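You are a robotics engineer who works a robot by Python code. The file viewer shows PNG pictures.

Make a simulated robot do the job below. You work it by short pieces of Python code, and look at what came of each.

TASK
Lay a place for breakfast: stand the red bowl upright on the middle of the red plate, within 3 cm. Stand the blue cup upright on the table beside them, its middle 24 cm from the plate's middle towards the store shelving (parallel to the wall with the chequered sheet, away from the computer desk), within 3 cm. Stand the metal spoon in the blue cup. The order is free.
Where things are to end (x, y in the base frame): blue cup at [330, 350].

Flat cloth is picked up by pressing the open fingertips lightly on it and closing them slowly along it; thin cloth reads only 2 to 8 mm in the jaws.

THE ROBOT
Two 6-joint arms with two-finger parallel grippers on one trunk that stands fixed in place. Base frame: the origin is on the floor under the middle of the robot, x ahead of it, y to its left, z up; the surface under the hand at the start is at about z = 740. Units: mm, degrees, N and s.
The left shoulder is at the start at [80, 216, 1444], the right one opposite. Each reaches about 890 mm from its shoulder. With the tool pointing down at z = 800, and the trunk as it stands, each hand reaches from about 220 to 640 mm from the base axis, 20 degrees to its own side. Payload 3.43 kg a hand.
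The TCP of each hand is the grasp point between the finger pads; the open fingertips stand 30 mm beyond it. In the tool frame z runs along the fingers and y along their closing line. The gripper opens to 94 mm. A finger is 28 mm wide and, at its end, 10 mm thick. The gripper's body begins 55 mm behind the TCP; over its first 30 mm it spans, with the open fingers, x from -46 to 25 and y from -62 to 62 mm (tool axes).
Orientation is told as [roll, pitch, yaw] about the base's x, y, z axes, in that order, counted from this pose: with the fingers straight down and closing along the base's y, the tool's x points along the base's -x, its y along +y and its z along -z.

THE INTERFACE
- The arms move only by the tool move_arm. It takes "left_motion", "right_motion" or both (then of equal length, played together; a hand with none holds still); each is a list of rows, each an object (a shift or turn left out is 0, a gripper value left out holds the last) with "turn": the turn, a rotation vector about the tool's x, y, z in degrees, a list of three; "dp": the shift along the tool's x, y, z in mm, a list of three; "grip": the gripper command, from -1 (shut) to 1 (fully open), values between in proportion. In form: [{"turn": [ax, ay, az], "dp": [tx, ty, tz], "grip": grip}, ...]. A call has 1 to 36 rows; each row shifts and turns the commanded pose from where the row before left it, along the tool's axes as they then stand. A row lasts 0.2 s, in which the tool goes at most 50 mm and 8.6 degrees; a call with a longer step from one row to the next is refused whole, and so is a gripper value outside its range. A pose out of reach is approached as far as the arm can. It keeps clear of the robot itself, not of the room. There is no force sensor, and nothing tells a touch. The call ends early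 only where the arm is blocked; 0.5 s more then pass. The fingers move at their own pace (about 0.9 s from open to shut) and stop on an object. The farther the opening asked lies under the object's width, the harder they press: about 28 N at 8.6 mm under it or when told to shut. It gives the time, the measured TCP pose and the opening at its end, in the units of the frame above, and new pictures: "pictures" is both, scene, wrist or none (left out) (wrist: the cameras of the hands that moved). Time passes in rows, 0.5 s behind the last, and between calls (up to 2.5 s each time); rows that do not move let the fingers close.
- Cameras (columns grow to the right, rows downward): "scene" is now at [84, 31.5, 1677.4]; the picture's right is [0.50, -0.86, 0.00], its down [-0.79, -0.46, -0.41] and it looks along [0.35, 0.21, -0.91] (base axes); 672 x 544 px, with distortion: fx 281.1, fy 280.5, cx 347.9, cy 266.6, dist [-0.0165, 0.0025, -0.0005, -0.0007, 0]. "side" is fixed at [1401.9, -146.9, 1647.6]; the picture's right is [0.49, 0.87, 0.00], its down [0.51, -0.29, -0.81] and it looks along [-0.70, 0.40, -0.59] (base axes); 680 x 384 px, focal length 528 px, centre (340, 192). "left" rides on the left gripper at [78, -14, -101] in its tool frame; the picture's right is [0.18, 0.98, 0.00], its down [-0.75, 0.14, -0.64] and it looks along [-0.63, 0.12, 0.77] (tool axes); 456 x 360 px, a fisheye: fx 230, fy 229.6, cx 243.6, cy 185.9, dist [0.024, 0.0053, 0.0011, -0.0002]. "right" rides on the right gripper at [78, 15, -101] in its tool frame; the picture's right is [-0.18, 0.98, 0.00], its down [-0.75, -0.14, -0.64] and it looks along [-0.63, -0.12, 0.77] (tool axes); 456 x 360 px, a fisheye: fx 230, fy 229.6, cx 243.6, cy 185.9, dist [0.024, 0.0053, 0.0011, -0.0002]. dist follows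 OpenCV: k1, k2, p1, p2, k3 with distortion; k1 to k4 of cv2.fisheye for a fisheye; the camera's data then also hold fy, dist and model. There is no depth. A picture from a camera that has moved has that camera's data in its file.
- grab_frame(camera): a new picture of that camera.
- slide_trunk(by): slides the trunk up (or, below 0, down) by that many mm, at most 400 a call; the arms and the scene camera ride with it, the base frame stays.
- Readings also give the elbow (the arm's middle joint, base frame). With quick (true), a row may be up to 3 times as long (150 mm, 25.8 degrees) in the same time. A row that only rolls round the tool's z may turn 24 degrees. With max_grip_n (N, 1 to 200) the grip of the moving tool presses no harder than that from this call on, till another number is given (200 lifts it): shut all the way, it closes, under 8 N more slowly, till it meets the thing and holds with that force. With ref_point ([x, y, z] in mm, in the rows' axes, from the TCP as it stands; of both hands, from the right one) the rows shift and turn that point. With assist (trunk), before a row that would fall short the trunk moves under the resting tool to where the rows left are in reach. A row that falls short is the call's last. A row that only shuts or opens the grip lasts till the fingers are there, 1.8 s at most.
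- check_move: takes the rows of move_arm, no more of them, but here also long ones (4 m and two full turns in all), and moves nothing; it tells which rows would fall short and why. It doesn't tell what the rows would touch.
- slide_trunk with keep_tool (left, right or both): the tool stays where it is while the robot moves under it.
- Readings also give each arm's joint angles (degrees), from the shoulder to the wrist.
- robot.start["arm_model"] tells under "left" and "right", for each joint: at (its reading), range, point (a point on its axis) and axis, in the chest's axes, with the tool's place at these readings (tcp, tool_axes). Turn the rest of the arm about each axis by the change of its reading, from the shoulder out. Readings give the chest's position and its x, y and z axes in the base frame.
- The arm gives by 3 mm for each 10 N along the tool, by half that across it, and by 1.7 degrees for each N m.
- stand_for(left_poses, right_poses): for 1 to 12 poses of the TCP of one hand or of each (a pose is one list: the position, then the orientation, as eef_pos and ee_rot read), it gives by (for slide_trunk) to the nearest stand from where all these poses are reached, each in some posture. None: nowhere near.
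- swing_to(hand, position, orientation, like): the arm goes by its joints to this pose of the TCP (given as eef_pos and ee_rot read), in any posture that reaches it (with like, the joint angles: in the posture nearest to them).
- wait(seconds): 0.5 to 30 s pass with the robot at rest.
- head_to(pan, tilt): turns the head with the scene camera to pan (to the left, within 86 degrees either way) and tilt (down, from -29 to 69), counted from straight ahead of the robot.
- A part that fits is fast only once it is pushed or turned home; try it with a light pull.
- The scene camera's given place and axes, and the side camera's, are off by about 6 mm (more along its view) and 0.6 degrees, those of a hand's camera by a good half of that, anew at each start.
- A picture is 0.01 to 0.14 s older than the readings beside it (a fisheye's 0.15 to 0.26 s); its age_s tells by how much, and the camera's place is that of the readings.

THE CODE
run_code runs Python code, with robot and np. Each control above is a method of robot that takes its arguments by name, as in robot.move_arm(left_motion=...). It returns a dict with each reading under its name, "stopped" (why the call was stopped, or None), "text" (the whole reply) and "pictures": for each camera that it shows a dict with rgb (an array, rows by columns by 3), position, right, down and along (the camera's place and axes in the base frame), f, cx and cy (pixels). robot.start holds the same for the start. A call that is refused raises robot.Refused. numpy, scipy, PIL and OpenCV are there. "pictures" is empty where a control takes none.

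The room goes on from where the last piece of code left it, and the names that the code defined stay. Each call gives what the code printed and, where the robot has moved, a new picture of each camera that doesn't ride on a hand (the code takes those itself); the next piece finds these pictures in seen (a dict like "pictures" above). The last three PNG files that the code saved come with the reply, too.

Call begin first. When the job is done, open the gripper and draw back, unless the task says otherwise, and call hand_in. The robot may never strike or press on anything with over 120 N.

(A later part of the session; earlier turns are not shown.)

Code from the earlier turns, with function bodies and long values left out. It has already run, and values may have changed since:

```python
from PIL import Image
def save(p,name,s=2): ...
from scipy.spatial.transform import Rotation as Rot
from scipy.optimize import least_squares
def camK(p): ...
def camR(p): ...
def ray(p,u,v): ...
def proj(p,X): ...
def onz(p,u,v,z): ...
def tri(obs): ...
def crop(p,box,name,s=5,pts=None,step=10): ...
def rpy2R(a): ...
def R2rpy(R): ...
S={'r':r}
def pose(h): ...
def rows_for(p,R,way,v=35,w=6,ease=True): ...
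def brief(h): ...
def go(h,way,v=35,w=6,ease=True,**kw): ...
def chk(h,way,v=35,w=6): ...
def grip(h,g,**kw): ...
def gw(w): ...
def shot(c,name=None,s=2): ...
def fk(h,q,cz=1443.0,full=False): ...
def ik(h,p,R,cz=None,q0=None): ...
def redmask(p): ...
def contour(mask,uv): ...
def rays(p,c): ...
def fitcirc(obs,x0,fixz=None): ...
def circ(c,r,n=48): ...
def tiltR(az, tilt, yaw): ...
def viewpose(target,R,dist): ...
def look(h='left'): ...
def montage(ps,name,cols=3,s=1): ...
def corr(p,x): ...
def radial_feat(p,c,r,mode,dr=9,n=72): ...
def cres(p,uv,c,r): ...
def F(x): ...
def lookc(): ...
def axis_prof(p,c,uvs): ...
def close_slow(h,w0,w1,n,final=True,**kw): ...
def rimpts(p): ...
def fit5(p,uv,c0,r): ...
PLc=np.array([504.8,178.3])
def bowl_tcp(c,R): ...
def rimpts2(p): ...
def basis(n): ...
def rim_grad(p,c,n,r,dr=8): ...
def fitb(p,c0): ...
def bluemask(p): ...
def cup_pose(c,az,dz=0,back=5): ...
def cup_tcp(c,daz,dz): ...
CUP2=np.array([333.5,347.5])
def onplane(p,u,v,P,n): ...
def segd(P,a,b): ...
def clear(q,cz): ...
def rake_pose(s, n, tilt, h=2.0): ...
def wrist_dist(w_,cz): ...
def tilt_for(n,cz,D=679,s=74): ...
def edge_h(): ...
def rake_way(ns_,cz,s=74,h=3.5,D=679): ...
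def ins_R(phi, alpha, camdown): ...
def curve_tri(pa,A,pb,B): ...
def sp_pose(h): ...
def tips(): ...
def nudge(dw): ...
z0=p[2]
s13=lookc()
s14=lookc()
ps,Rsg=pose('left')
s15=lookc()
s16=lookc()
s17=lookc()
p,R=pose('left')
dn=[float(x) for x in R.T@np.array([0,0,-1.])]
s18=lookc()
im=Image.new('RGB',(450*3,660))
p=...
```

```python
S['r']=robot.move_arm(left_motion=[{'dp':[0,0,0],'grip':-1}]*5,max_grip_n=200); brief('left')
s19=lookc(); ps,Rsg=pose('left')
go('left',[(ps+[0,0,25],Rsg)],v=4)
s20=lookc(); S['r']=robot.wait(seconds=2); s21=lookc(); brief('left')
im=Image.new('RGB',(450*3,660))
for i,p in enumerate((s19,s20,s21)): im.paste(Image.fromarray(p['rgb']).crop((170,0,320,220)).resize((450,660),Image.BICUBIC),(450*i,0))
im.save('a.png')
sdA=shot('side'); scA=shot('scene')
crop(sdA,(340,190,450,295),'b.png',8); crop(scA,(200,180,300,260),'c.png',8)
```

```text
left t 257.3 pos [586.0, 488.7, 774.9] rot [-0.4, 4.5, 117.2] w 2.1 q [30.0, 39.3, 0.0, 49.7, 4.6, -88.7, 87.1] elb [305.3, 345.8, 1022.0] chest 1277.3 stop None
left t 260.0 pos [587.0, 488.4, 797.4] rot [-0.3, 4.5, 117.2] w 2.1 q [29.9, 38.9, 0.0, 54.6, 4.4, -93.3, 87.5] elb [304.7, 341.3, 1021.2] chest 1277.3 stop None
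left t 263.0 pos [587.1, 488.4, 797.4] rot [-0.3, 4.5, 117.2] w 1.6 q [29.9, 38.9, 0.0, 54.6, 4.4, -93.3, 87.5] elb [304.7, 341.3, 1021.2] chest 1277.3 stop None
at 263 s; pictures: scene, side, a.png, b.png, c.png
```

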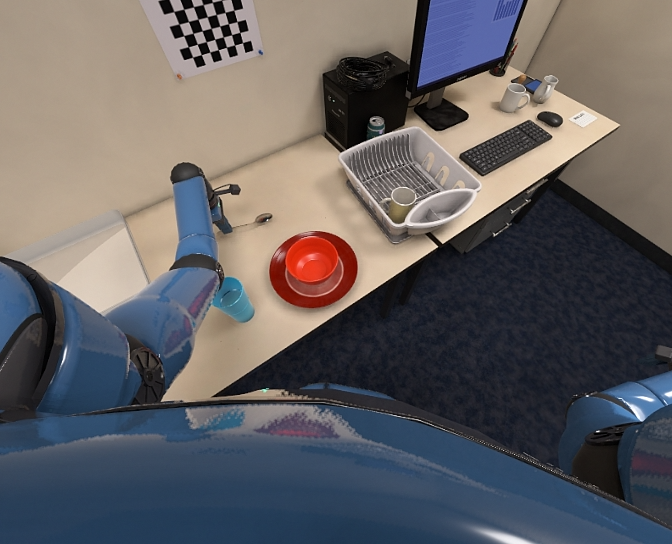

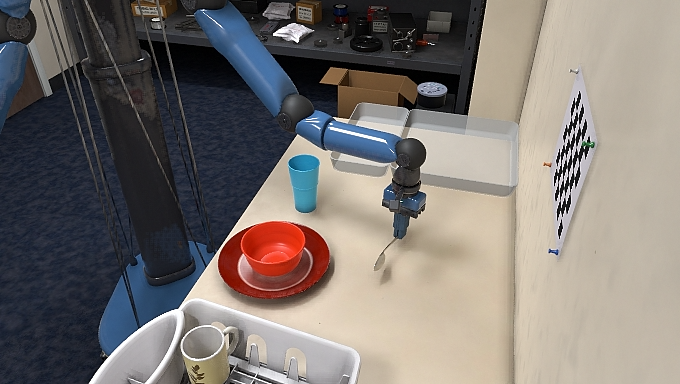

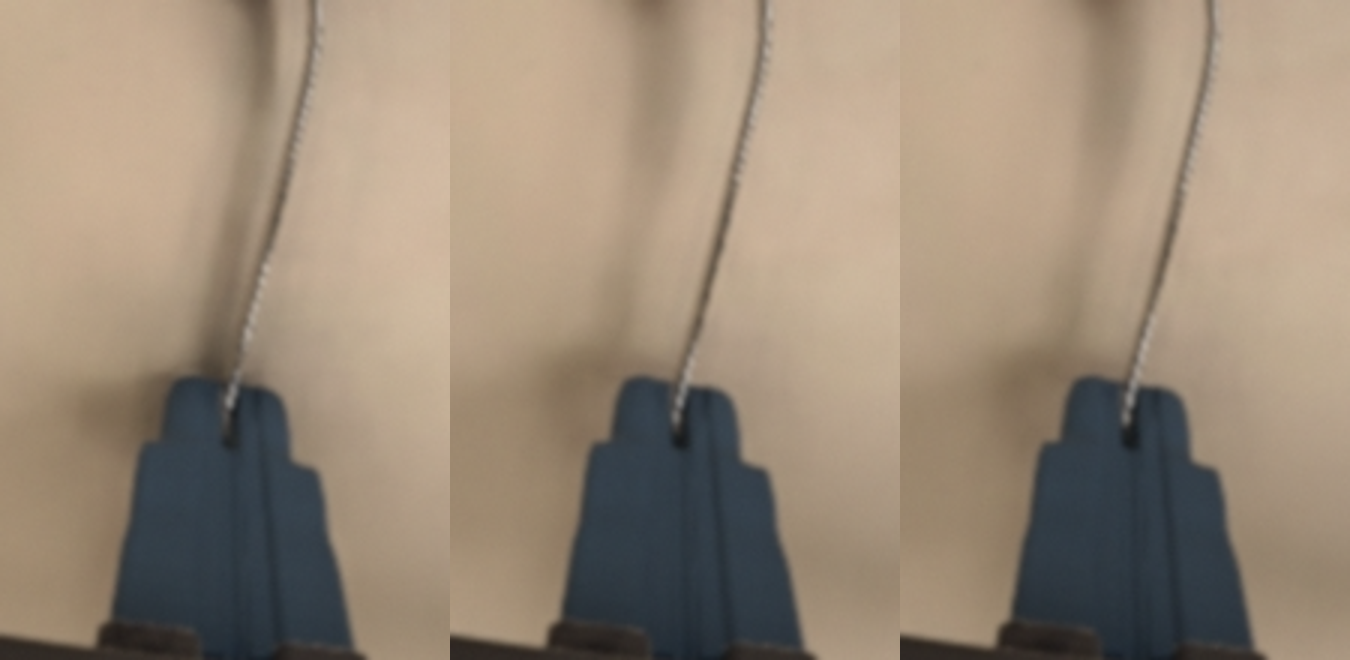

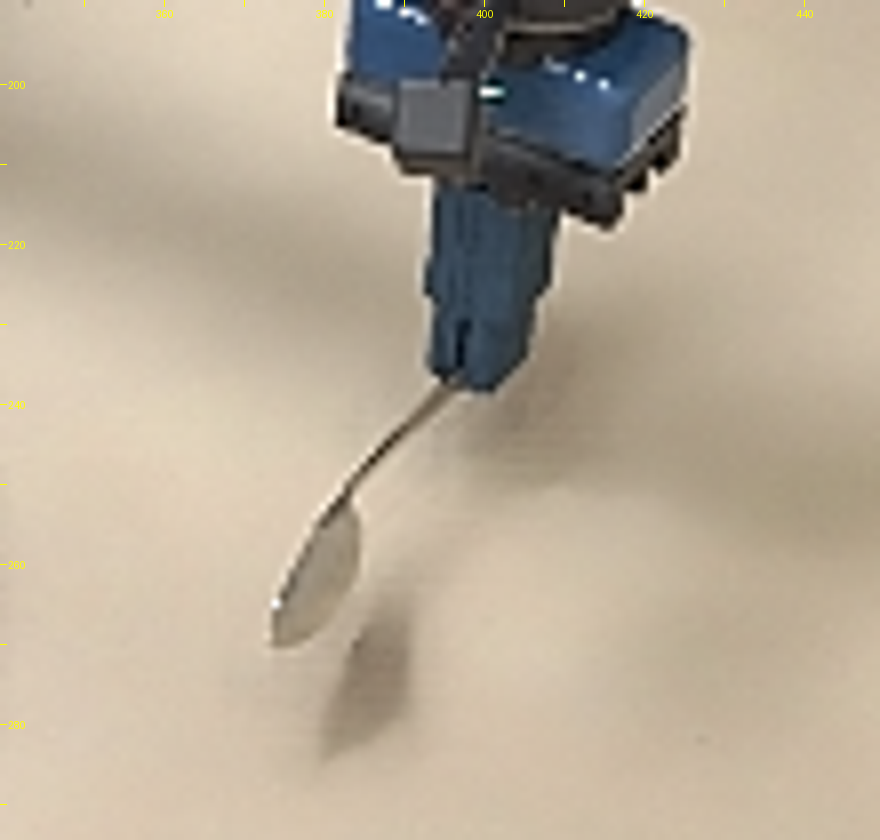

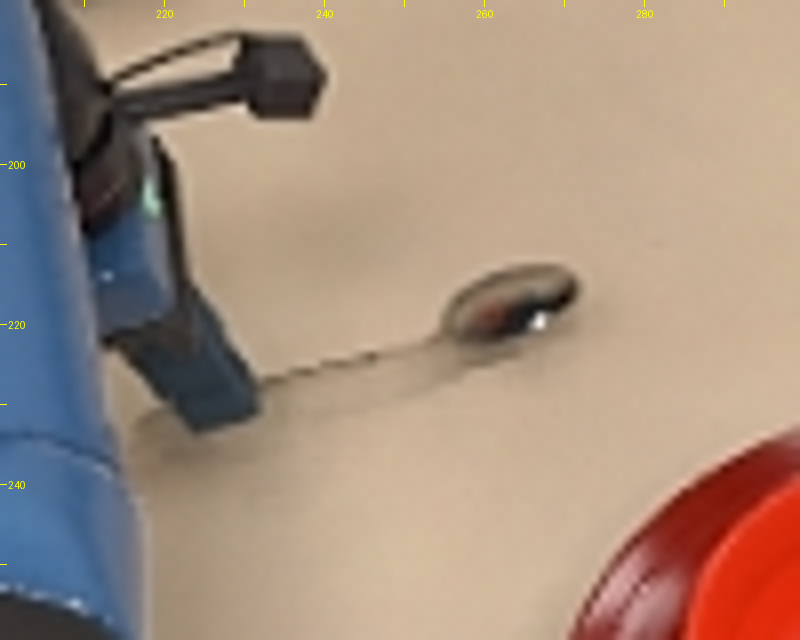

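```python
kp=[((274.7,262.7),(504.8,178.4,742)),((328.5,133),(4.7,604,738)),((409,260.8),(776.4,372.3,886)),((302.8,162.7),(333.5,347.5,887)),((368,141),(219.9,623.4,814)),((462,250),(695,613,740)),((273,240.3),(504.8,178.3,815))]
pt,Rt=pose('left'); kp.append(((396.3,237.3),tuple(pt+Rt@[13,0,30])))
def calib(p,kp):
    f=lambda x:np.r_[(proj(corr(p,x),[k[1] for k in kp])-[k[0] for k in kp]).ravel(),x[:3]/8*.5,x[3:]/.6*.5]
    s=least_squares(f,np.zeros(6)); print(s.x,s.fun[:-6].round(1)); return s.x
CS=calib(sdA,kp)
CH=calib(scA,[((231.8,230.3),tuple(pt+Rt@[13,9,30]))])
tipw,r_=tri([(corr(sdA,CS),374.3,268.3),(corr(scA,CH),271.8,215)]); tip_t=Rt.T@(tipw-pt); print(tipw,r_,tip_t)
nk,r_=tri([(corr(sdA,CS),382.7,252),(corr(scA,CH),255,221)]); print(Rt.T@(nk-pt),r_)
bc,r_=tri([(corr(sdA,CS),379,261),(corr(scA,CH),263.3,217.3)]); print(Rt.T@(bc-pt),r_)
for czz in (1277,1350,1420):
    q0=S['r']['left_joint angles']
    for th,yw in [(10,112),(25,105),(40,97),(55,88),(70,79),(85,70)]:
        R=tiltR(yw,th,yw); tip=R@tip_t; gp=np.array([585,485,0.]); p=gp-R[:,2]*25; p[2]=775-min(tip[2],(R@[13,0,30])[2])
        q,e=ik('left',p,R,cz=czz,q0=q0); q0=q; print(czz,th,p.round(),q.round(),e,clear(q,czz))
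```

```text
[-7.18 -1.95 -5.32 -0.13  0.28 -0.2 ] [ 0.2  0.4  0.3  0.2 -0.2 -0.4  0.5 -0.6 -0.4 -0.3  0.4  0.6 -0.2  0.5
 -0.5 -0.4]
[ 4.98  3.18  2.4  -0.32  0.54 -0.06] [0.1 0. ]
[667.95 360.48 774.32] [2.1, 2.1] [148.46 -13.25  34.9 ]
[90.86 -3.05 28.68] [2.4, 2.4]
[120.33 -10.69  32.32] [1.2, 1.2]
1277 10 [587. 481. 835.] [  24.   38.    0.   63.  -10. -100.   86.] 0.0 ({'cup': [61, 74, 182, 239], 'bowl': [192, 192, 183, 181], 'plate': [205, 213, 158, 170]}, 921)
1277 25 [588. 475. 869.] [  18.   36.    0.   70.  -26. -103.   80.] 0.0 ({'cup': [55, 68, 181, 232], 'bowl': [176, 176, 176, 162], 'plate': [192, 204, 163, 161]}, 927)
1277 40 [587. 469. 897.] [  13.   32.    0.   76.  -40. -100.   73.] 0.0 ({'cup': [48, 61, 175, 216], 'bowl': [165, 158, 168, 139], 'plate': [178, 189, 163, 145]}, 924)
1277 55 [584. 465. 917.] [  9.  26.   0.  83. -53. -92.  68.] 0.0 ({'cup': [47, 53, 163, 192], 'bowl': [162, 138, 150, 114], 'plate': [166, 171, 158, 125]}, 910)
1277 70 [581. 462. 926.] [  7.  19.   0.  87. -65. -79.  69.] 0.0 ({'cup': [61, 44, 139, 168], 'bowl': [177, 113, 116, 95], 'plate': [168, 152, 144, 101]}, 887)
1277 85 [576. 462. 926.] [  7.  12.   0.  87. -80. -64.  77.] 0.0 ({'cup': [86, 24, 96, 153], 'bowl': [205, 75, 66, 88], 'plate': [183, 121, 112, 78]}, 857)
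1350 10 [587. 481. 835.] [ 24.  38.   0.  49. -10. -87.  88.] 0.0 ({'cup': [137, 136, 182, 239], 'bowl': [254, 229, 183, 181], 'plate': [276, 252, 158, 170]}, 921)
1350 25 [588. 475. 869.] [ 18.  35.   0.  58. -25. -91.  86.] 0.0 ({'cup': [125, 132, 181, 232], 'bowl': [236, 214, 176, 162], 'plate': [259, 248, 163, 161]}, 927)
1350 40 [587. 469. 897.] [ 13.  31.   0.  65. -40. -91.  81.] 0.0 ({'cup': [113, 120, 175, 216], 'bowl': [223, 194, 168, 139], 'plate': [243, 238, 163, 145]}, 924)
1350 55 [584. 465. 917.] [  9.  25.   0.  71. -54. -84.  78.] 0.0 ({'cup': [106, 104, 163, 192], 'bowl': [217, 169, 150, 114], 'plate': [231, 217, 158, 125]}, 910)
1350 70 [581. 462. 926.] [  7.  18.   0.  75. -68. -74.  81.] 0.0 ({'cup': [108, 83, 139, 168], 'bowl': [224, 130, 116, 95], 'plate': [228, 181, 144, 101]}, 887)
1350 85 [576. 462. 926.] [  7.  13.   0.  73. -87. -63.  92.] 0.0 ({'cup': [118, 51, 96, 153], 'bowl': [239, 76, 66, 88], 'plate': [235, 131, 112, 78]}, 857)
1420 10 [587. 481. 835.] [ 24.  50.   0.  13. -11. -63.  93.] 2.0 ({'cup': [263, 207, 181, 237], 'bowl': [359, 253, 182, 180], 'plate': [393, 260, 158, 170]}, 922)
1420 25 [588. 475. 869.] [ 18.  39.   0.  38. -26. -77.  93.] 0.0 ({'cup': [210, 188, 181, 232], 'bowl': [309, 235, 176, 162], 'plate': [341, 256, 163, 161]}, 927)
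1420 40 [587. 469. 897.] [ 13.  33.   0.  49. -40. -80.  91.] 0.0 ({'cup': [188, 172, 175, 216], 'bowl': [287, 211, 168, 139], 'plate': [317, 242, 163, 145]}, 924)
1420 55 [584. 465. 917.] [  9.  27.   0.  56. -56. -76.  90.] 0.0 ({'cup': [173, 150, 163, 192], 'bowl': [275, 175, 150, 114], 'plate': [299, 217, 158, 125]}, 910)
1420 70 [581. 462. 926.] [  7.  21.   0.  58. -73. -69.  95.] 0.0 ({'cup': [167, 119, 139, 168], 'bowl': [274, 130, 116, 95], 'plate': [291, 181, 144, 101]}, 887)
1420 85 [576. 462. 926.] [  7.  17.   0.  53. -95. -63. 110.] 0.0 ({'cup': [166, 77, 96, 153], 'bowl': [278, 76, 66, 88], 'plate': [290, 131, 112, 78]}, 857)
at 263 s; pictures: none, as the robot has not moved
```

```python
S['r']=robot.slide_trunk(by=73); brief('left')
def hang_pose(th,yw,gp=(590,490),ztip=778):
    R=tiltR(yw,th,yw); tip=R@tip_t; p=np.r_[gp,0.]-R[:,2]*25; p[2]=ztip-tip[2]; return p,R
way=[hang_pose(th,yw) for th,yw in [(14,110),(27,104),(40,97),(55,88),(70,79),(84,70)]]
chk('left',way)
for i in (0,2,4):
    r=go('left',way[i:i+2],v=10,w=3,ease=False)
    if r['left_grip_width']<1 or r['stopped']: print('CHANGE'); break
s22=lookc(); sdB=corr(shot('side'),CS); scB=corr(shot('scene'),CH)
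pt,Rt=pose('left'); mod=np.array([pt+Rt@x for x in (tip_t,[120,-11,32],[91,-3,29],[13,0,30],[-37,0,25])])
crop(sdB,(350,150,460,270),'a.png',7,pts=mod); crop(scB,(180,160,290,260),'b.png',7,pts=mod); crop(s22,(170,0,320,220),'c.png',3,pts=mod)
```

```text
left t 264.4 pos [588.0, 488.4, 869.2] rot [-0.3, 4.5, 117.2] w 1.8 q [29.9, 38.9, 0.0, 54.4, 4.4, -93.2, 87.5] elb [303.8, 341.1, 1095.1] chest 1351.5 stop None
every row is in reach
left t 267.3 pos [591.6, 479.3, 876.6] rot [0.3, -27.2, 103.9] w 1.5 q [17.9, 36.2, 0.0, 56.5, -27.2, -90.9, 85.1] elb [311.7, 289.8, 1083.1] chest 1351.5 stop None
left t 270.0 pos [589.9, 470.1, 920.7] rot [-0.4, -55.0, 88.0] w 1.5 q [9.8, 25.7, 0.0, 70.4, -53.8, -83.6, 78.3] elb [267.7, 247.8, 1041.0] chest 1351.5 stop None
left t 272.7 pos [580.8, 465.1, 929.3] rot [4.6, -83.9, 65.4] w 1.5 q [7.7, 13.5, 0.0, 72.7, -85.1, -62.2, 90.5] elb [201.1, 231.0, 1006.8] chest 1351.5 stop None
at 273 s; pictures: scene, side, a.png, b.png, c.png
```

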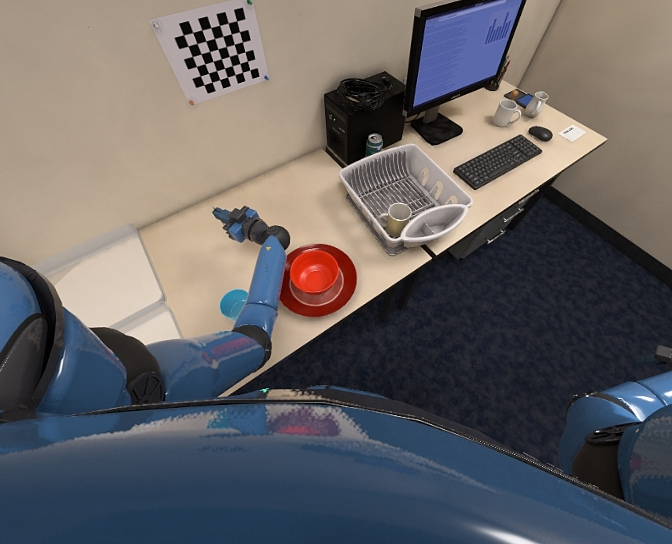

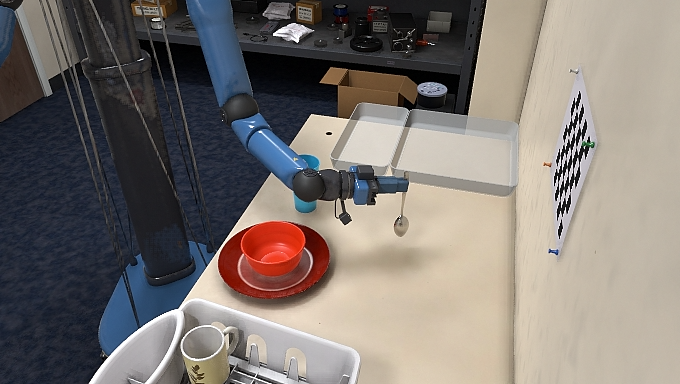

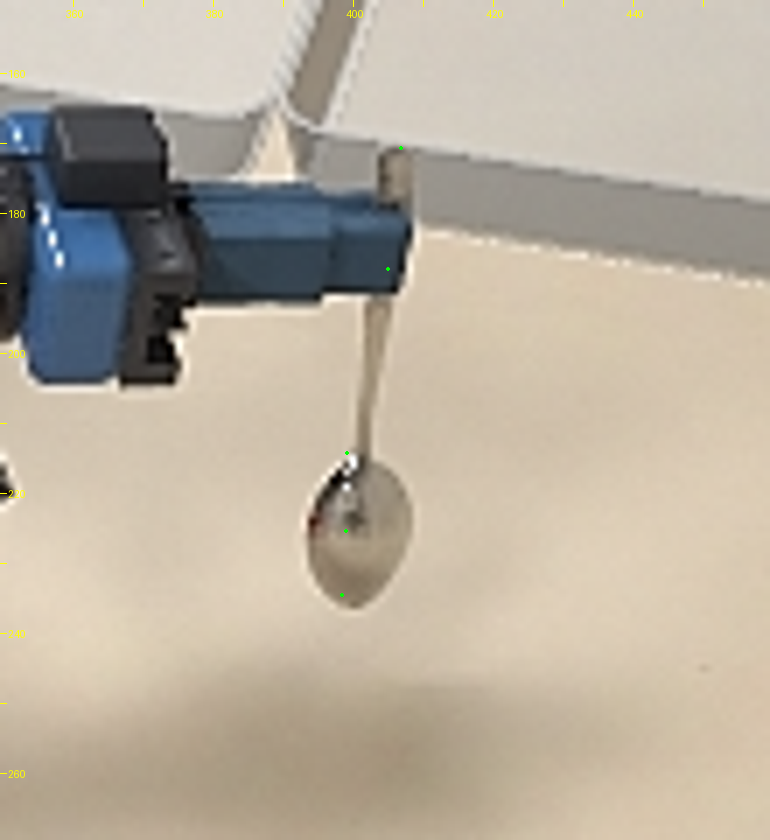

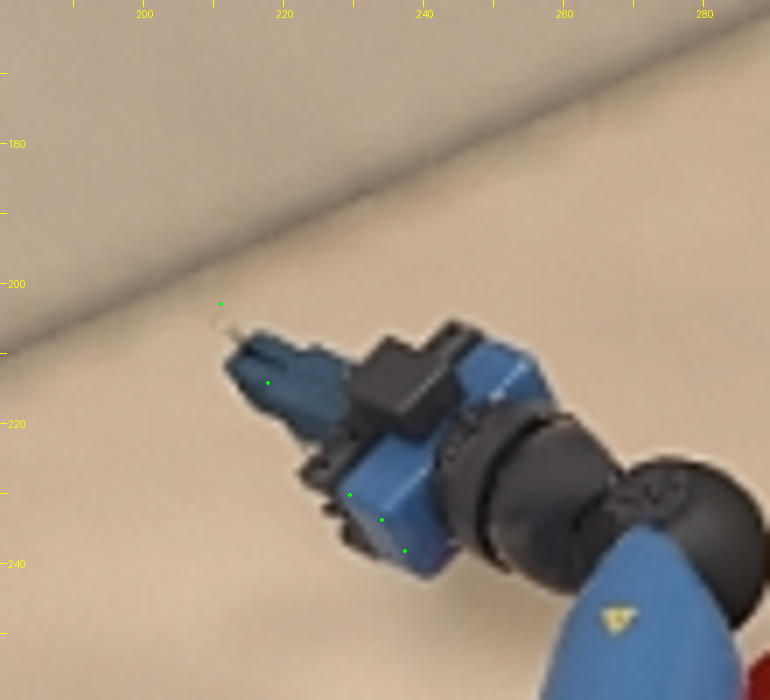

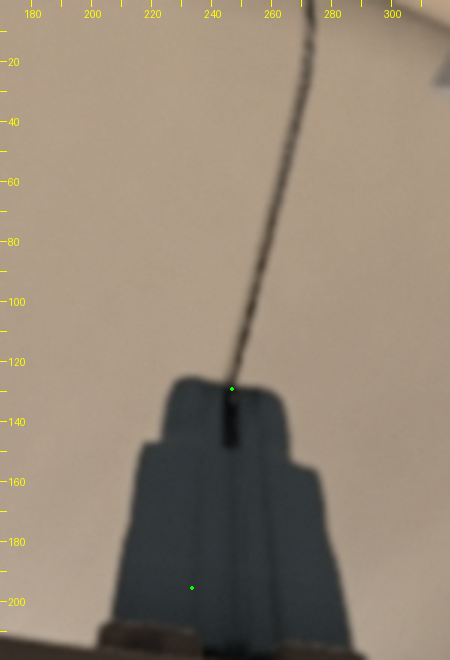

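```python
def in_tool(p,pt,Rt):
    q=dict(p); q['position']=Rt.T@(np.array(p['position'])-pt)
    for k in('right','down','along'): q[k]=Rt.T@np.array(p[k])
    return q
pA_,RA_=s21['tcp']; pB_,RB_=s22['tcp']
tt,r_=tri([(in_tool(corr(sdA,CS),pA_,RA_),374.3,268.3),(in_tool(corr(scA,CH),pA_,RA_),271.8,215),(in_tool(sdB,pB_,RB_),399.5,236.3)]); print(tt,r_)
bc_t,r_=tri([(in_tool(corr(sdA,CS),pA_,RA_),379,261),(in_tool(corr(scA,CH),pA_,RA_),263.3,217.3),(in_tool(sdB,pB_,RB_),400.7,224.5)]); print(bc_t,r_)
def ins_pose(ztip,phi=66,th=79,roll=0):
    R=tiltR(phi,th,phi)@Rot.from_euler('z',roll,degrees=True).as_matrix()
    p=np.r_[CUP2,0]-R@bc_t; p[2]=ztip-(R@tt)[2]; return p,R
for roll in (-4,0,4):
    p,R=ins_pose(748,roll=roll); print(roll,p,[((p+R@x)-np.r_[CUP2,0]).round() for x in (tt,bc_t,[0,0,25.],[14,0,30.],[14,0,-30.])])
S['r']=robot.slide_trunk(by=140); brief('left')
way=[(ins_pose(925)[0]+[130,70,0],ins_pose(925)[1]),ins_pose(920)]
for w_ in way+[ins_pose(748)]: print(ik('left',*w_))
chk('left',way+[ins_pose(748)])
```

```text
[149.32 -15.03  36.2 ] [3.5, 2.0, 3.0]
[118.78 -10.85  34.66] [1.8, 2.2, 1.9]
-4 [311.35 344.71 900.1 ] [array([  4.,  -6., 748.]), array([  0.,   0., 778.]), array([-12.,  20., 895.]), array([-10.,  21., 881.]), array([-34., -33., 892.])]
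0 [318.97 341.54 901.48] [array([  2.,  -6., 748.]), array([  0.,   0., 778.]), array([ -5.,  16., 897.]), array([ -4.,  18., 882.]), array([-28., -35., 893.])]
4 [326.6  338.24 902.15] [array([  0.,  -5., 748.]), array([  0.,   0., 778.]), array([  3.,  13., 897.]), array([  3.,  16., 883.]), array([-21., -38., 894.])]
left t 275.5 pos [581.8, 465.8, 1068.1] rot [4.5, -83.9, 65.5] w 1.8 q [7.7, 13.7, 0.0, 72.4, -85.2, -62.2, 90.7] elb [199.2, 232.5, 1147.9] chest 1492.7 stop None
(array([  2.43, -10.88,   0.  , 105.29, -75.69, -65.11,  79.82]), 0.0)
(array([-20.19, -29.92,   0.  , 117.97, -79.09, -85.89,  91.19]), 0.0)
(array([-20.2 , -19.12,   0.  ,  77.54, -82.51, -81.06, 120.62]), 0.0)
every row is in reach
at 276 s; pictures: scene, side
```

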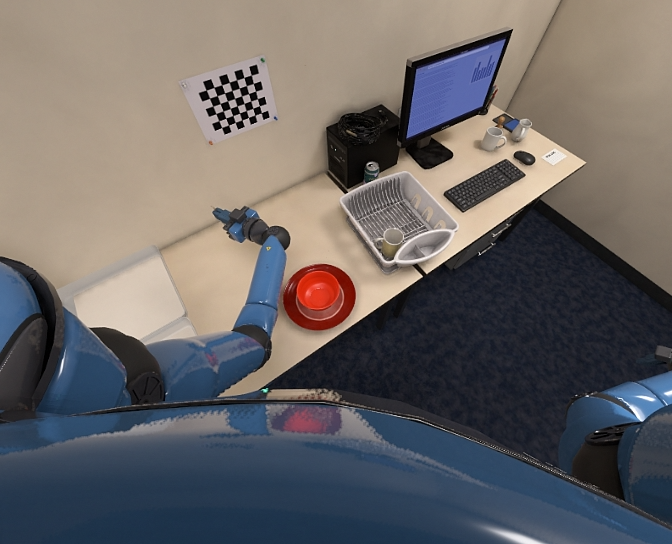

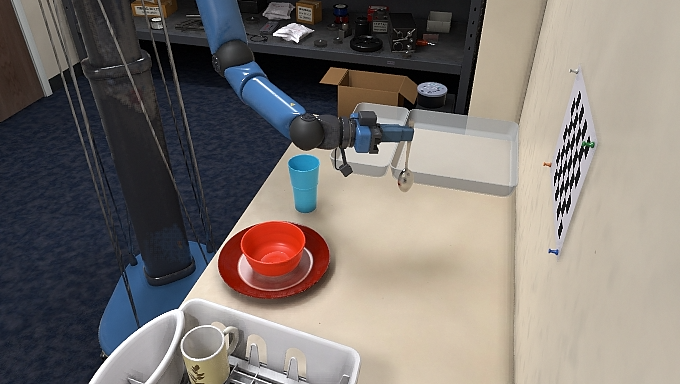

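```python
w_a=(ins_pose(920,roll=3)[0]+[130,70,0],ins_pose(920,roll=3)[1])
go('left',[w_a],v=14,w=3)
go('left',[ins_pose(910,roll=3)],v=12,w=3)
def views_ins(tag=''):
    global sdC,scC,wC
    wC=lookc(); sdC=corr(shot('side'),CS); scC=corr(shot('scene'),CH)
    pt,Rt=pose('left'); mod=np.r_[np.array([pt+Rt@x for x in (tt,bc_t,[13,0,30])]),circ([*CUP2,887],40.5,16)]
    print('tip',pt+Rt@tt,'bowl',pt+Rt@bc_t)
    crop(sdC,(250,70,360,220),'a.png',6,pts=mod); u,v=proj(scC,[*CUP2,930])[0].astype(int); crop(scC,(u-60,v-60,u+60,v+60),'b.png',6,pts=mod); save(wC,'c.png',1)
views_ins()
```

```text
left t 278.4 pos [453.9, 407.8, 1074.8] rot [14.0, -78.7, 51.5] w 1.7 q [1.7, -10.2, 0.0, 104.1, -76.1, -65.5, 77.8] elb [49.6, 212.1, 1129.8] chest 1492.7 stop None
left t 281.8 pos [325.4, 339.7, 1063.1] rot [14.2, -78.7, 51.8] w 1.7 q [-20.2, -28.4, 0.0, 115.5, -79.2, -85.9, 89.5] elb [-50.5, 261.8, 1156.0] chest 1492.7 stop None
tip [335.29 343.28 909.08] bowl [334.58 348.31 939.52]
at 282 s; pictures: scene, side, a.png, b.png, c.png
```

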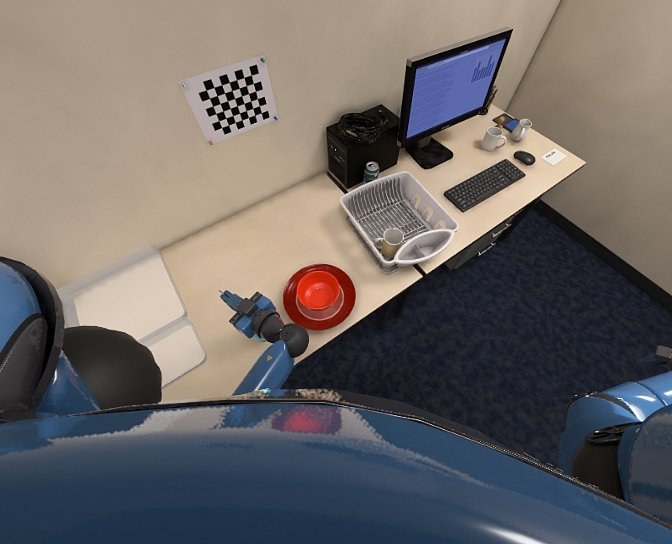

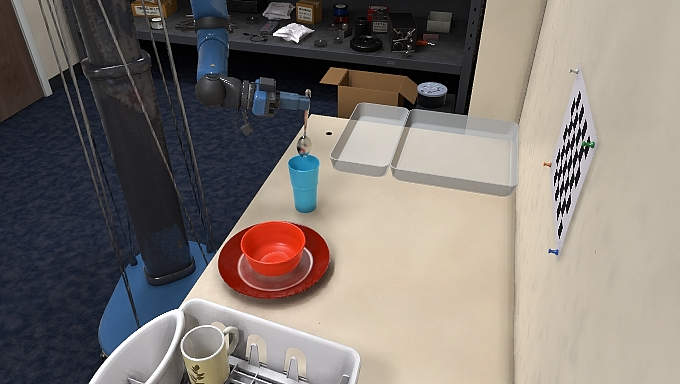

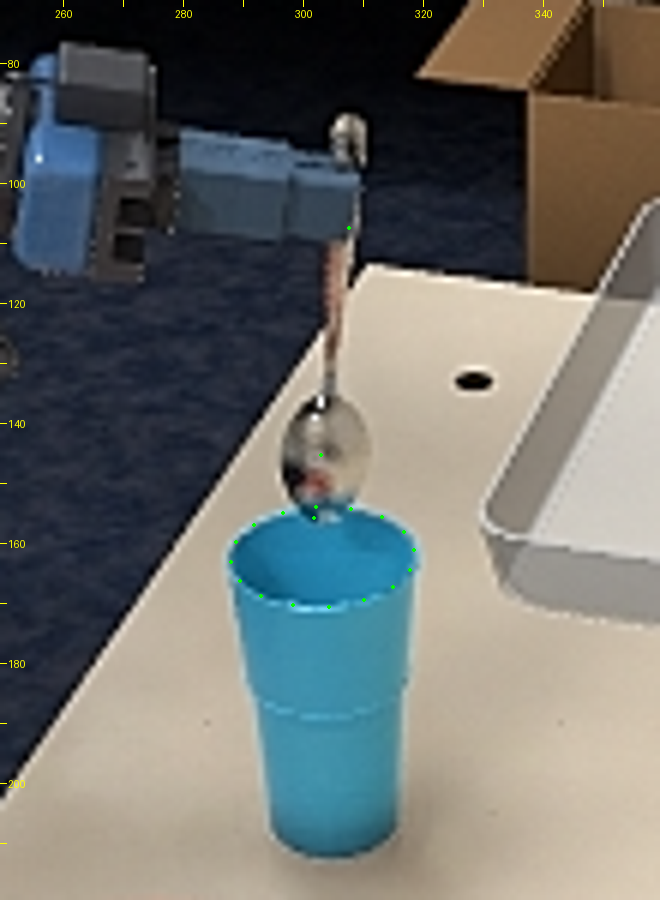

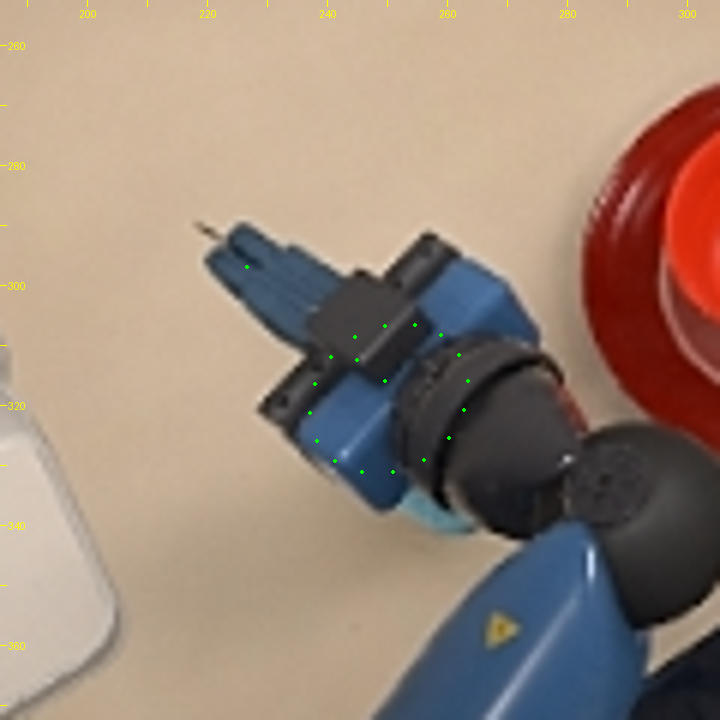

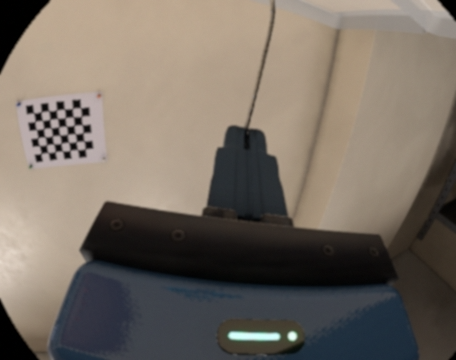

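```python
sh=np.array([-1,-1.7,0])
def ins2(z): p,R=ins_pose(z,roll=3); return p+sh,R
go('left',[ins2(840)],v=9)
go('left',[ins2(785)],v=7)
views_ins()
crop(wC,(150,0,350,200),'c.png',4,pts=circ([*CUP2,887],40.5,32))
```

```text
left t 285.0 pos [324.1, 335.9, 996.0] rot [15.7, -78.4, 49.8] w 1.7 q [-21.3, -25.9, 0.0, 101.5, -79.8, -84.6, 100.5] elb [-34.7, 259.7, 1147.7] chest 1492.7 stop None
left t 287.5 pos [323.7, 336.6, 937.4] rot [14.8, -78.8, 51.0] w 1.7 q [-21.0, -21.6, 0.0, 87.1, -81.3, -83.0, 110.8] elb [-12.4, 250.3, 1142.6] chest 1492.7 stop None
tip [333.67 340.22 783.48] bowl [332.98 345.17 813.93]
at 288 s; pictures: scene, side, a.png, b.png, c.png
```

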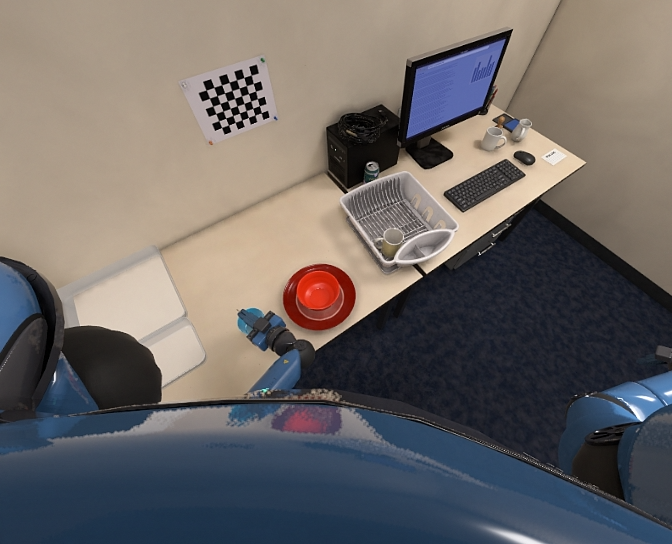

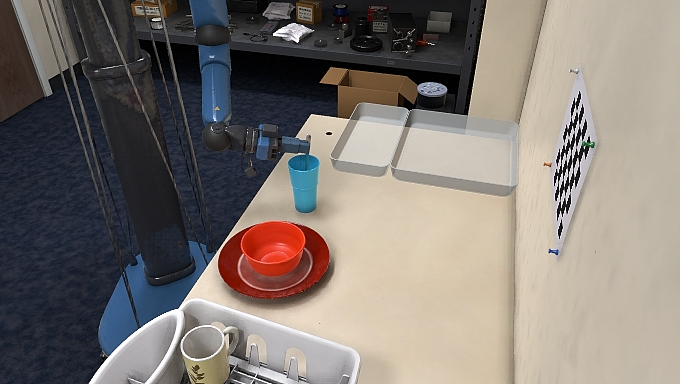

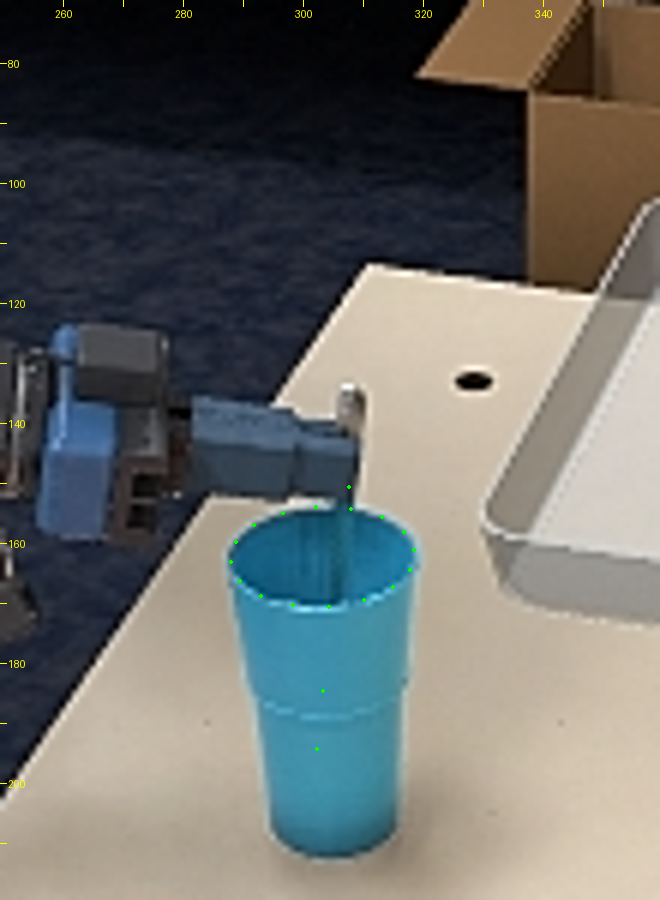

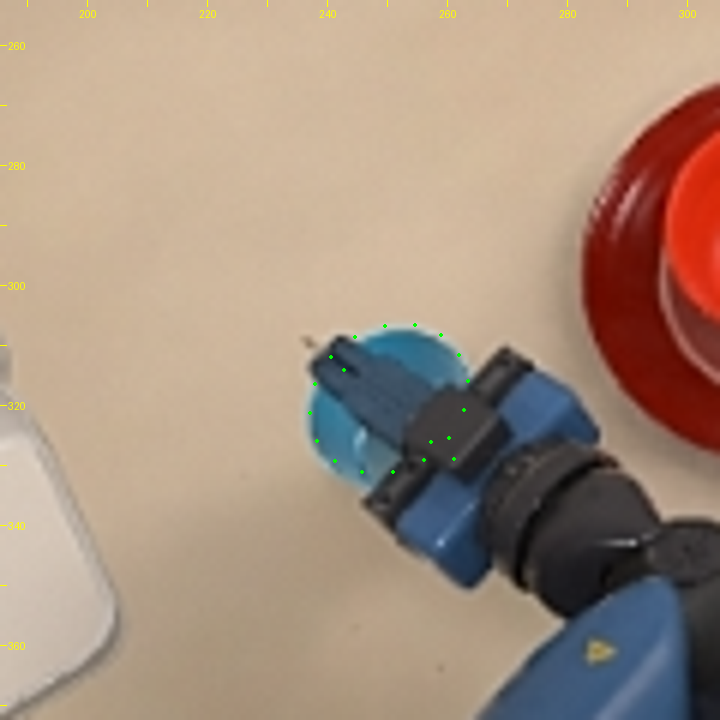

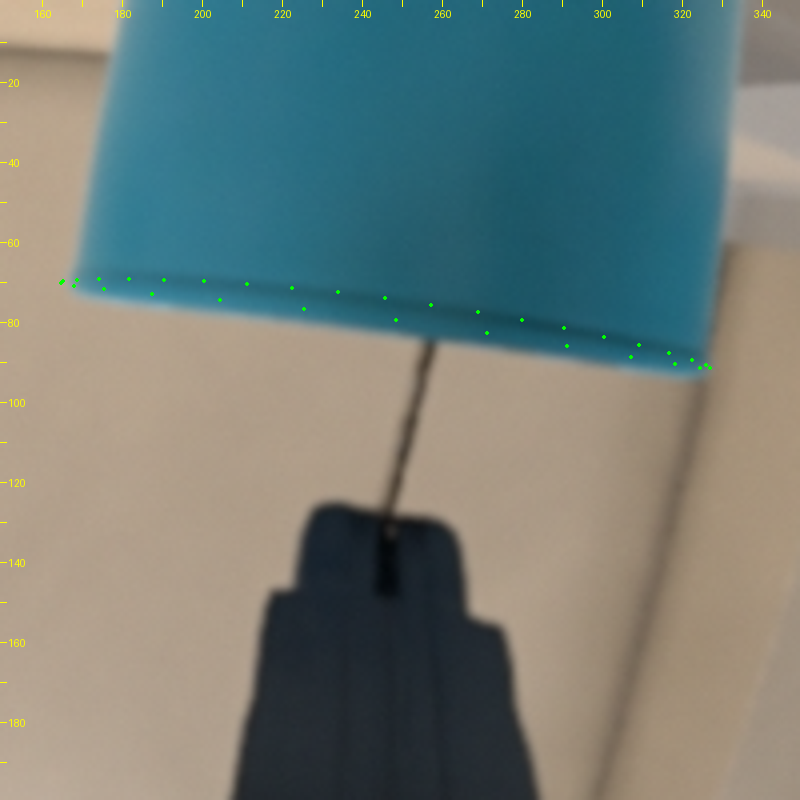

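```python
sh=np.array([-.5,-.8,0])
go('left',[ins2(760)],v=5)
go('left',[ins2(749.5)],v=3)
views_ins()
pt,Rt=pose('left'); print([((pt+Rt@np.array(x))-np.r_[CUP2,0]).round(1) for x in ([14,0,30.],[14,12,-25.],[14,-12,-25.],[25,0,-55])])
crop(wC,(150,40,350,240),'c.png',4,pts=circ([*CUP2,887],40.5,32))
```

```text
left t 289.5 pos [324.5, 338.4, 915.6] rot [14.7, -78.8, 51.1] w 1.7 q [-20.6, -19.6, 0.0, 80.9, -82.0, -82.0, 115.0] elb [0.2, 245.8, 1138.4] chest 1492.7 stop None
left t 291.3 pos [325.1, 338.1, 903.1] rot [16.2, -78.5, 49.5] w 1.7 q [-20.6, -18.4, 0.0, 77.5, -82.0, -81.6, 116.7] elb [7.1, 245.2, 1139.6] chest 1492.7 stop None
tip [333.73 341.43 749.  ] bowl [333.31 346.44 779.44]
[array([  1.8,  15.3, 883.6]), array([-31. , -29.1, 894.9]), array([ -9.2, -39. , 893.5]), array([-33.4, -62.7, 889.2])]
at 292 s; pictures: scene, side, a.png, b.png, c.png
```

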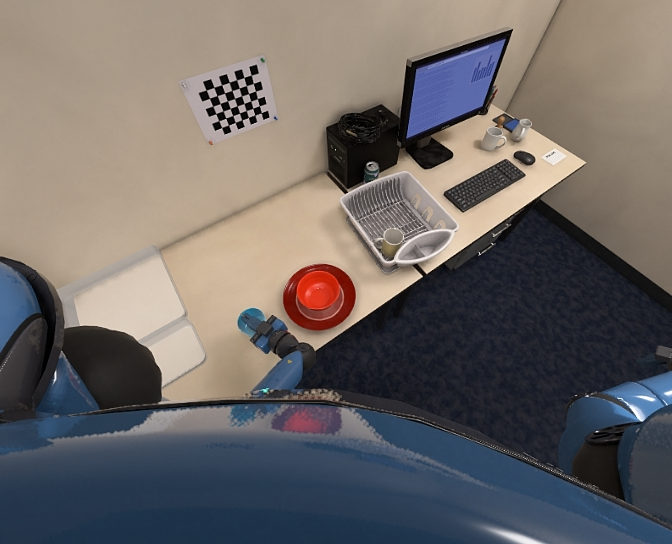

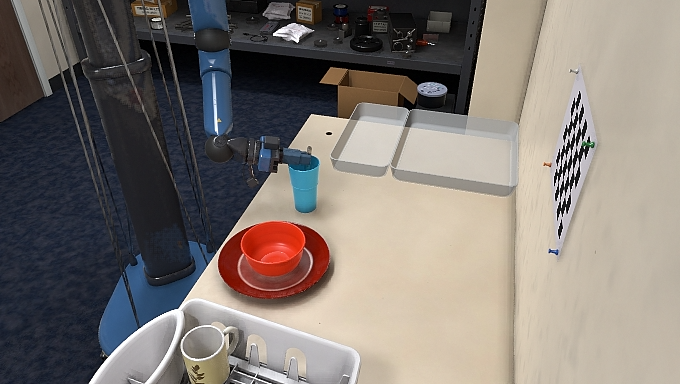

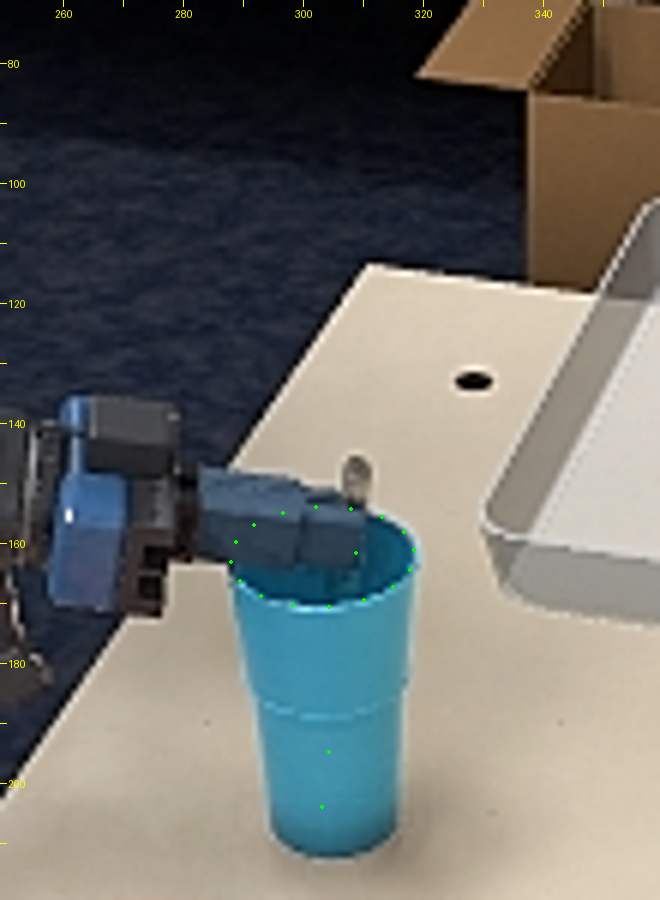

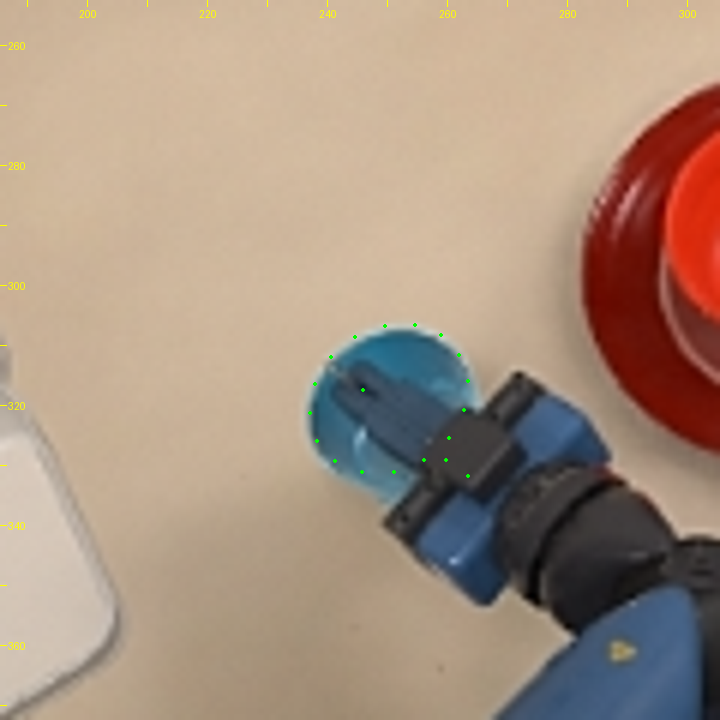

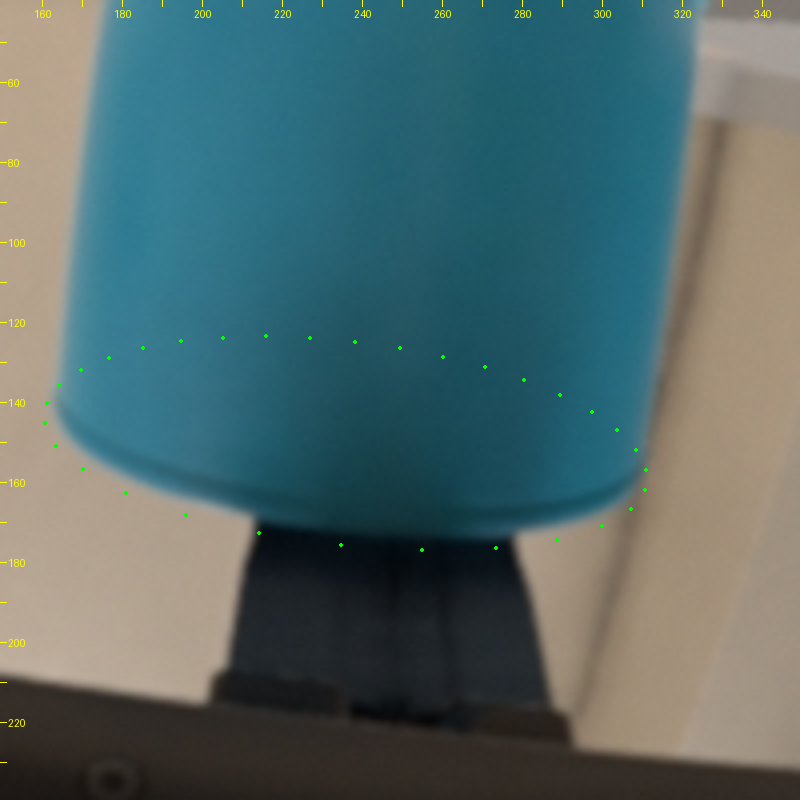

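```python
S['r']=robot.move_arm(left_motion=[{'grip':gw(6)},{'dp':[0,0,0]},{'dp':[0,0,0]}]); brief('left')
S['r']=robot.move_arm(left_motion=[{'grip':gw(14)},{'dp':[0,0,0]},{'dp':[0,0,0]}]); brief('left')
S['r']=robot.wait(seconds=1)
views_ins()
```

```text
left t 292.7 pos [324.3, 339.0, 901.2] rot [16.5, -78.2, 49.5] w 5.3 q [-20.3, -18.4, 0.0, 77.5, -82.2, -81.4, 116.7] elb [4.9, 242.1, 1136.3] chest 1492.7 stop None
left t 293.9 pos [324.4, 338.9, 901.0] rot [16.5, -78.2, 49.5] w 14.6 q [-20.3, -18.4, 0.0, 77.4, -82.2, -81.4, 116.7] elb [6.4, 243.0, 1135.3] chest 1492.7 stop None
tip [332.88 342.38 746.9 ] bowl [332.46 347.38 777.34]
at 295 s; pictures: scene, side, a.png, b.png, c.png
```

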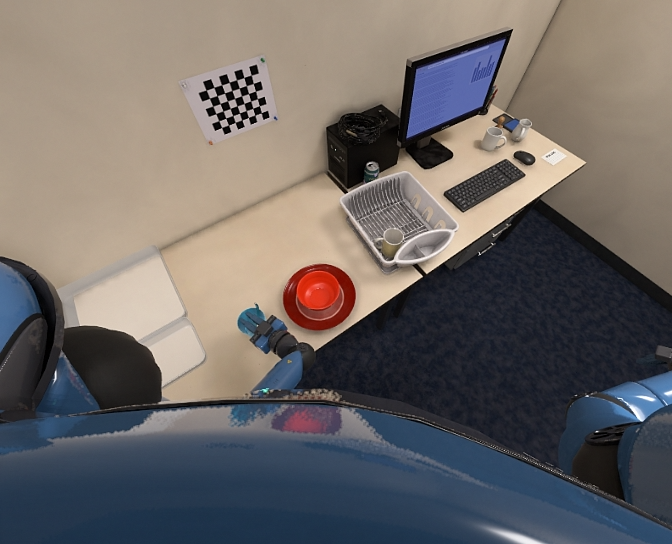

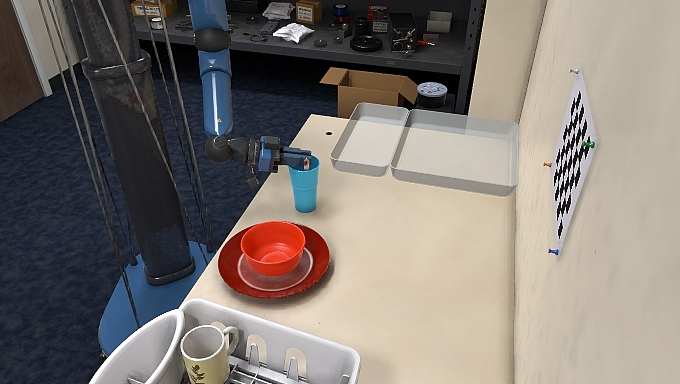

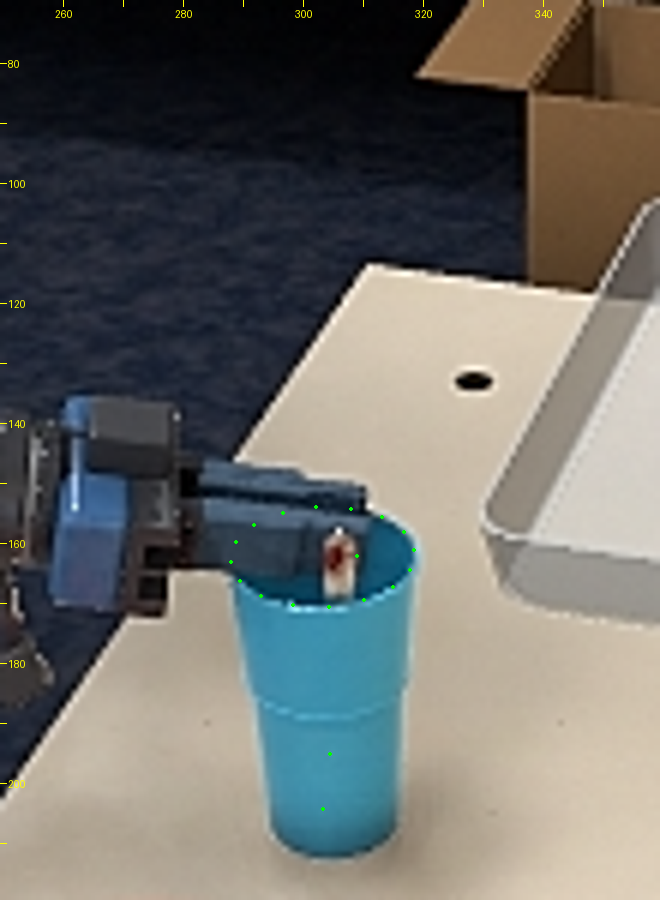

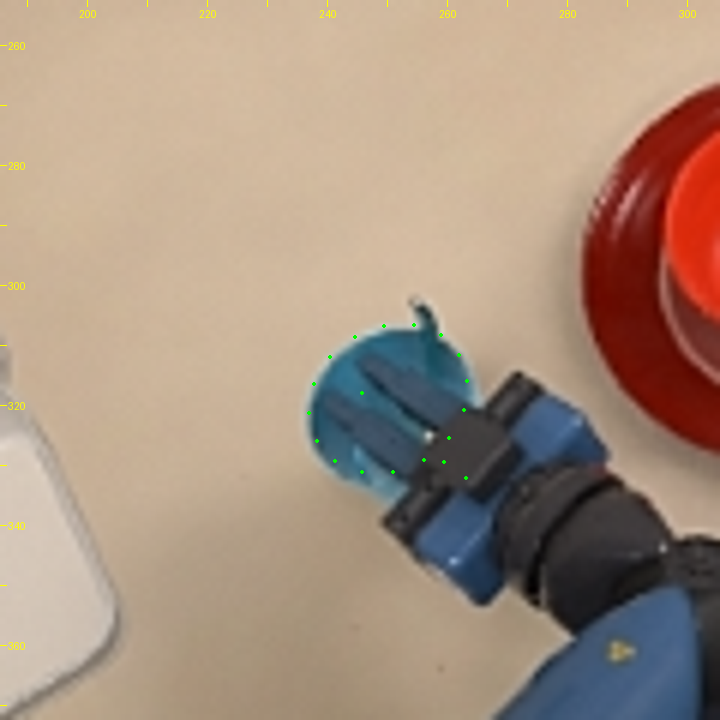

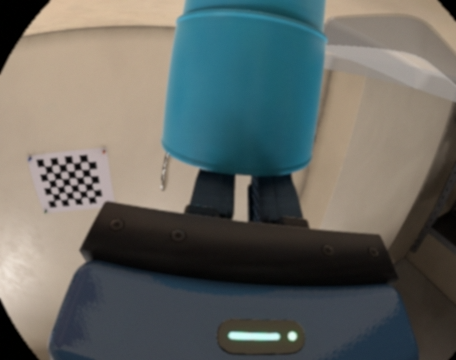

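```python
p,R=pose('left')
go('left',[(p+[0,0,30],R)],v=6)
go('left',[(p+[0,0,150],R)],v=20)
grip('left',1)
f1=(np.array([400,330,1040.]),tiltR(45,25,45)); f2=(np.array([440,290,1020.]),tiltR(10,5,45))
print(ik('left',*f1),ik('left',*f2)); chk('left',[f1,f2])
go('left',[f1,f2],v=25,w=6)
F1=lookc()
crop(F1,(40,0,420,220),'a.png',3,pts=np.r_[circ([*CUP2,887],40.5,24),circ([*PLc,764.8],132.4),circ([*PLc,815],74.7,32)])
sdF=corr(shot('side'),CS)
crop(sdF,(200,120,360,310),'b.png',5,pts=np.r_[circ([*CUP2,887],40.5,16),circ([*PLc,764.8],132.4,32),circ([*PLc,815],74.7,24)])
```

```text
left t 297.1 pos [324.4, 339.5, 931.8] rot [16.4, -78.5, 49.5] w 14.6 q [-20.5, -21.3, 0.0, 86.0, -81.2, -82.4, 111.1] elb [-11.3, 252.1, 1141.8] chest 1492.7 stop None
left t 299.0 pos [325.6, 338.4, 1050.7] rot [16.3, -78.3, 49.6] w 14.6 q [-20.6, -28.2, 0.0, 113.3, -79.1, -85.9, 91.0] elb [-49.1, 264.2, 1154.6] chest 1492.7 stop None
left t 300.2 pos [325.8, 338.8, 1050.7] rot [16.6, -78.4, 49.4] w 93.9 q [-20.5, -28.2, 0.0, 113.2, -79.2, -85.8, 90.9] elb [-49.1, 264.2, 1154.6] chest 1492.7 stop None
(array([ 11.64, -12.31,   0.  , 126.2 , -13.44, -92.55,  30.22]), 0.0) (array([  11.79,    1.09,    0.  ,  112.43,    0.18, -108.54,   33.27]), 0.0)
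every row is in reach
left t 304.1 pos [439.1, 288.5, 1020.9] rot [-3.1, -4.0, 45.1] w 93.9 q [11.8, 0.8, 0.0, 113.1, 0.4, -108.8, 33.3] elb [119.8, 226.5, 1130.8] chest 1492.7 stop None
at 305 s; pictures: scene, side, a.png, b.png
```

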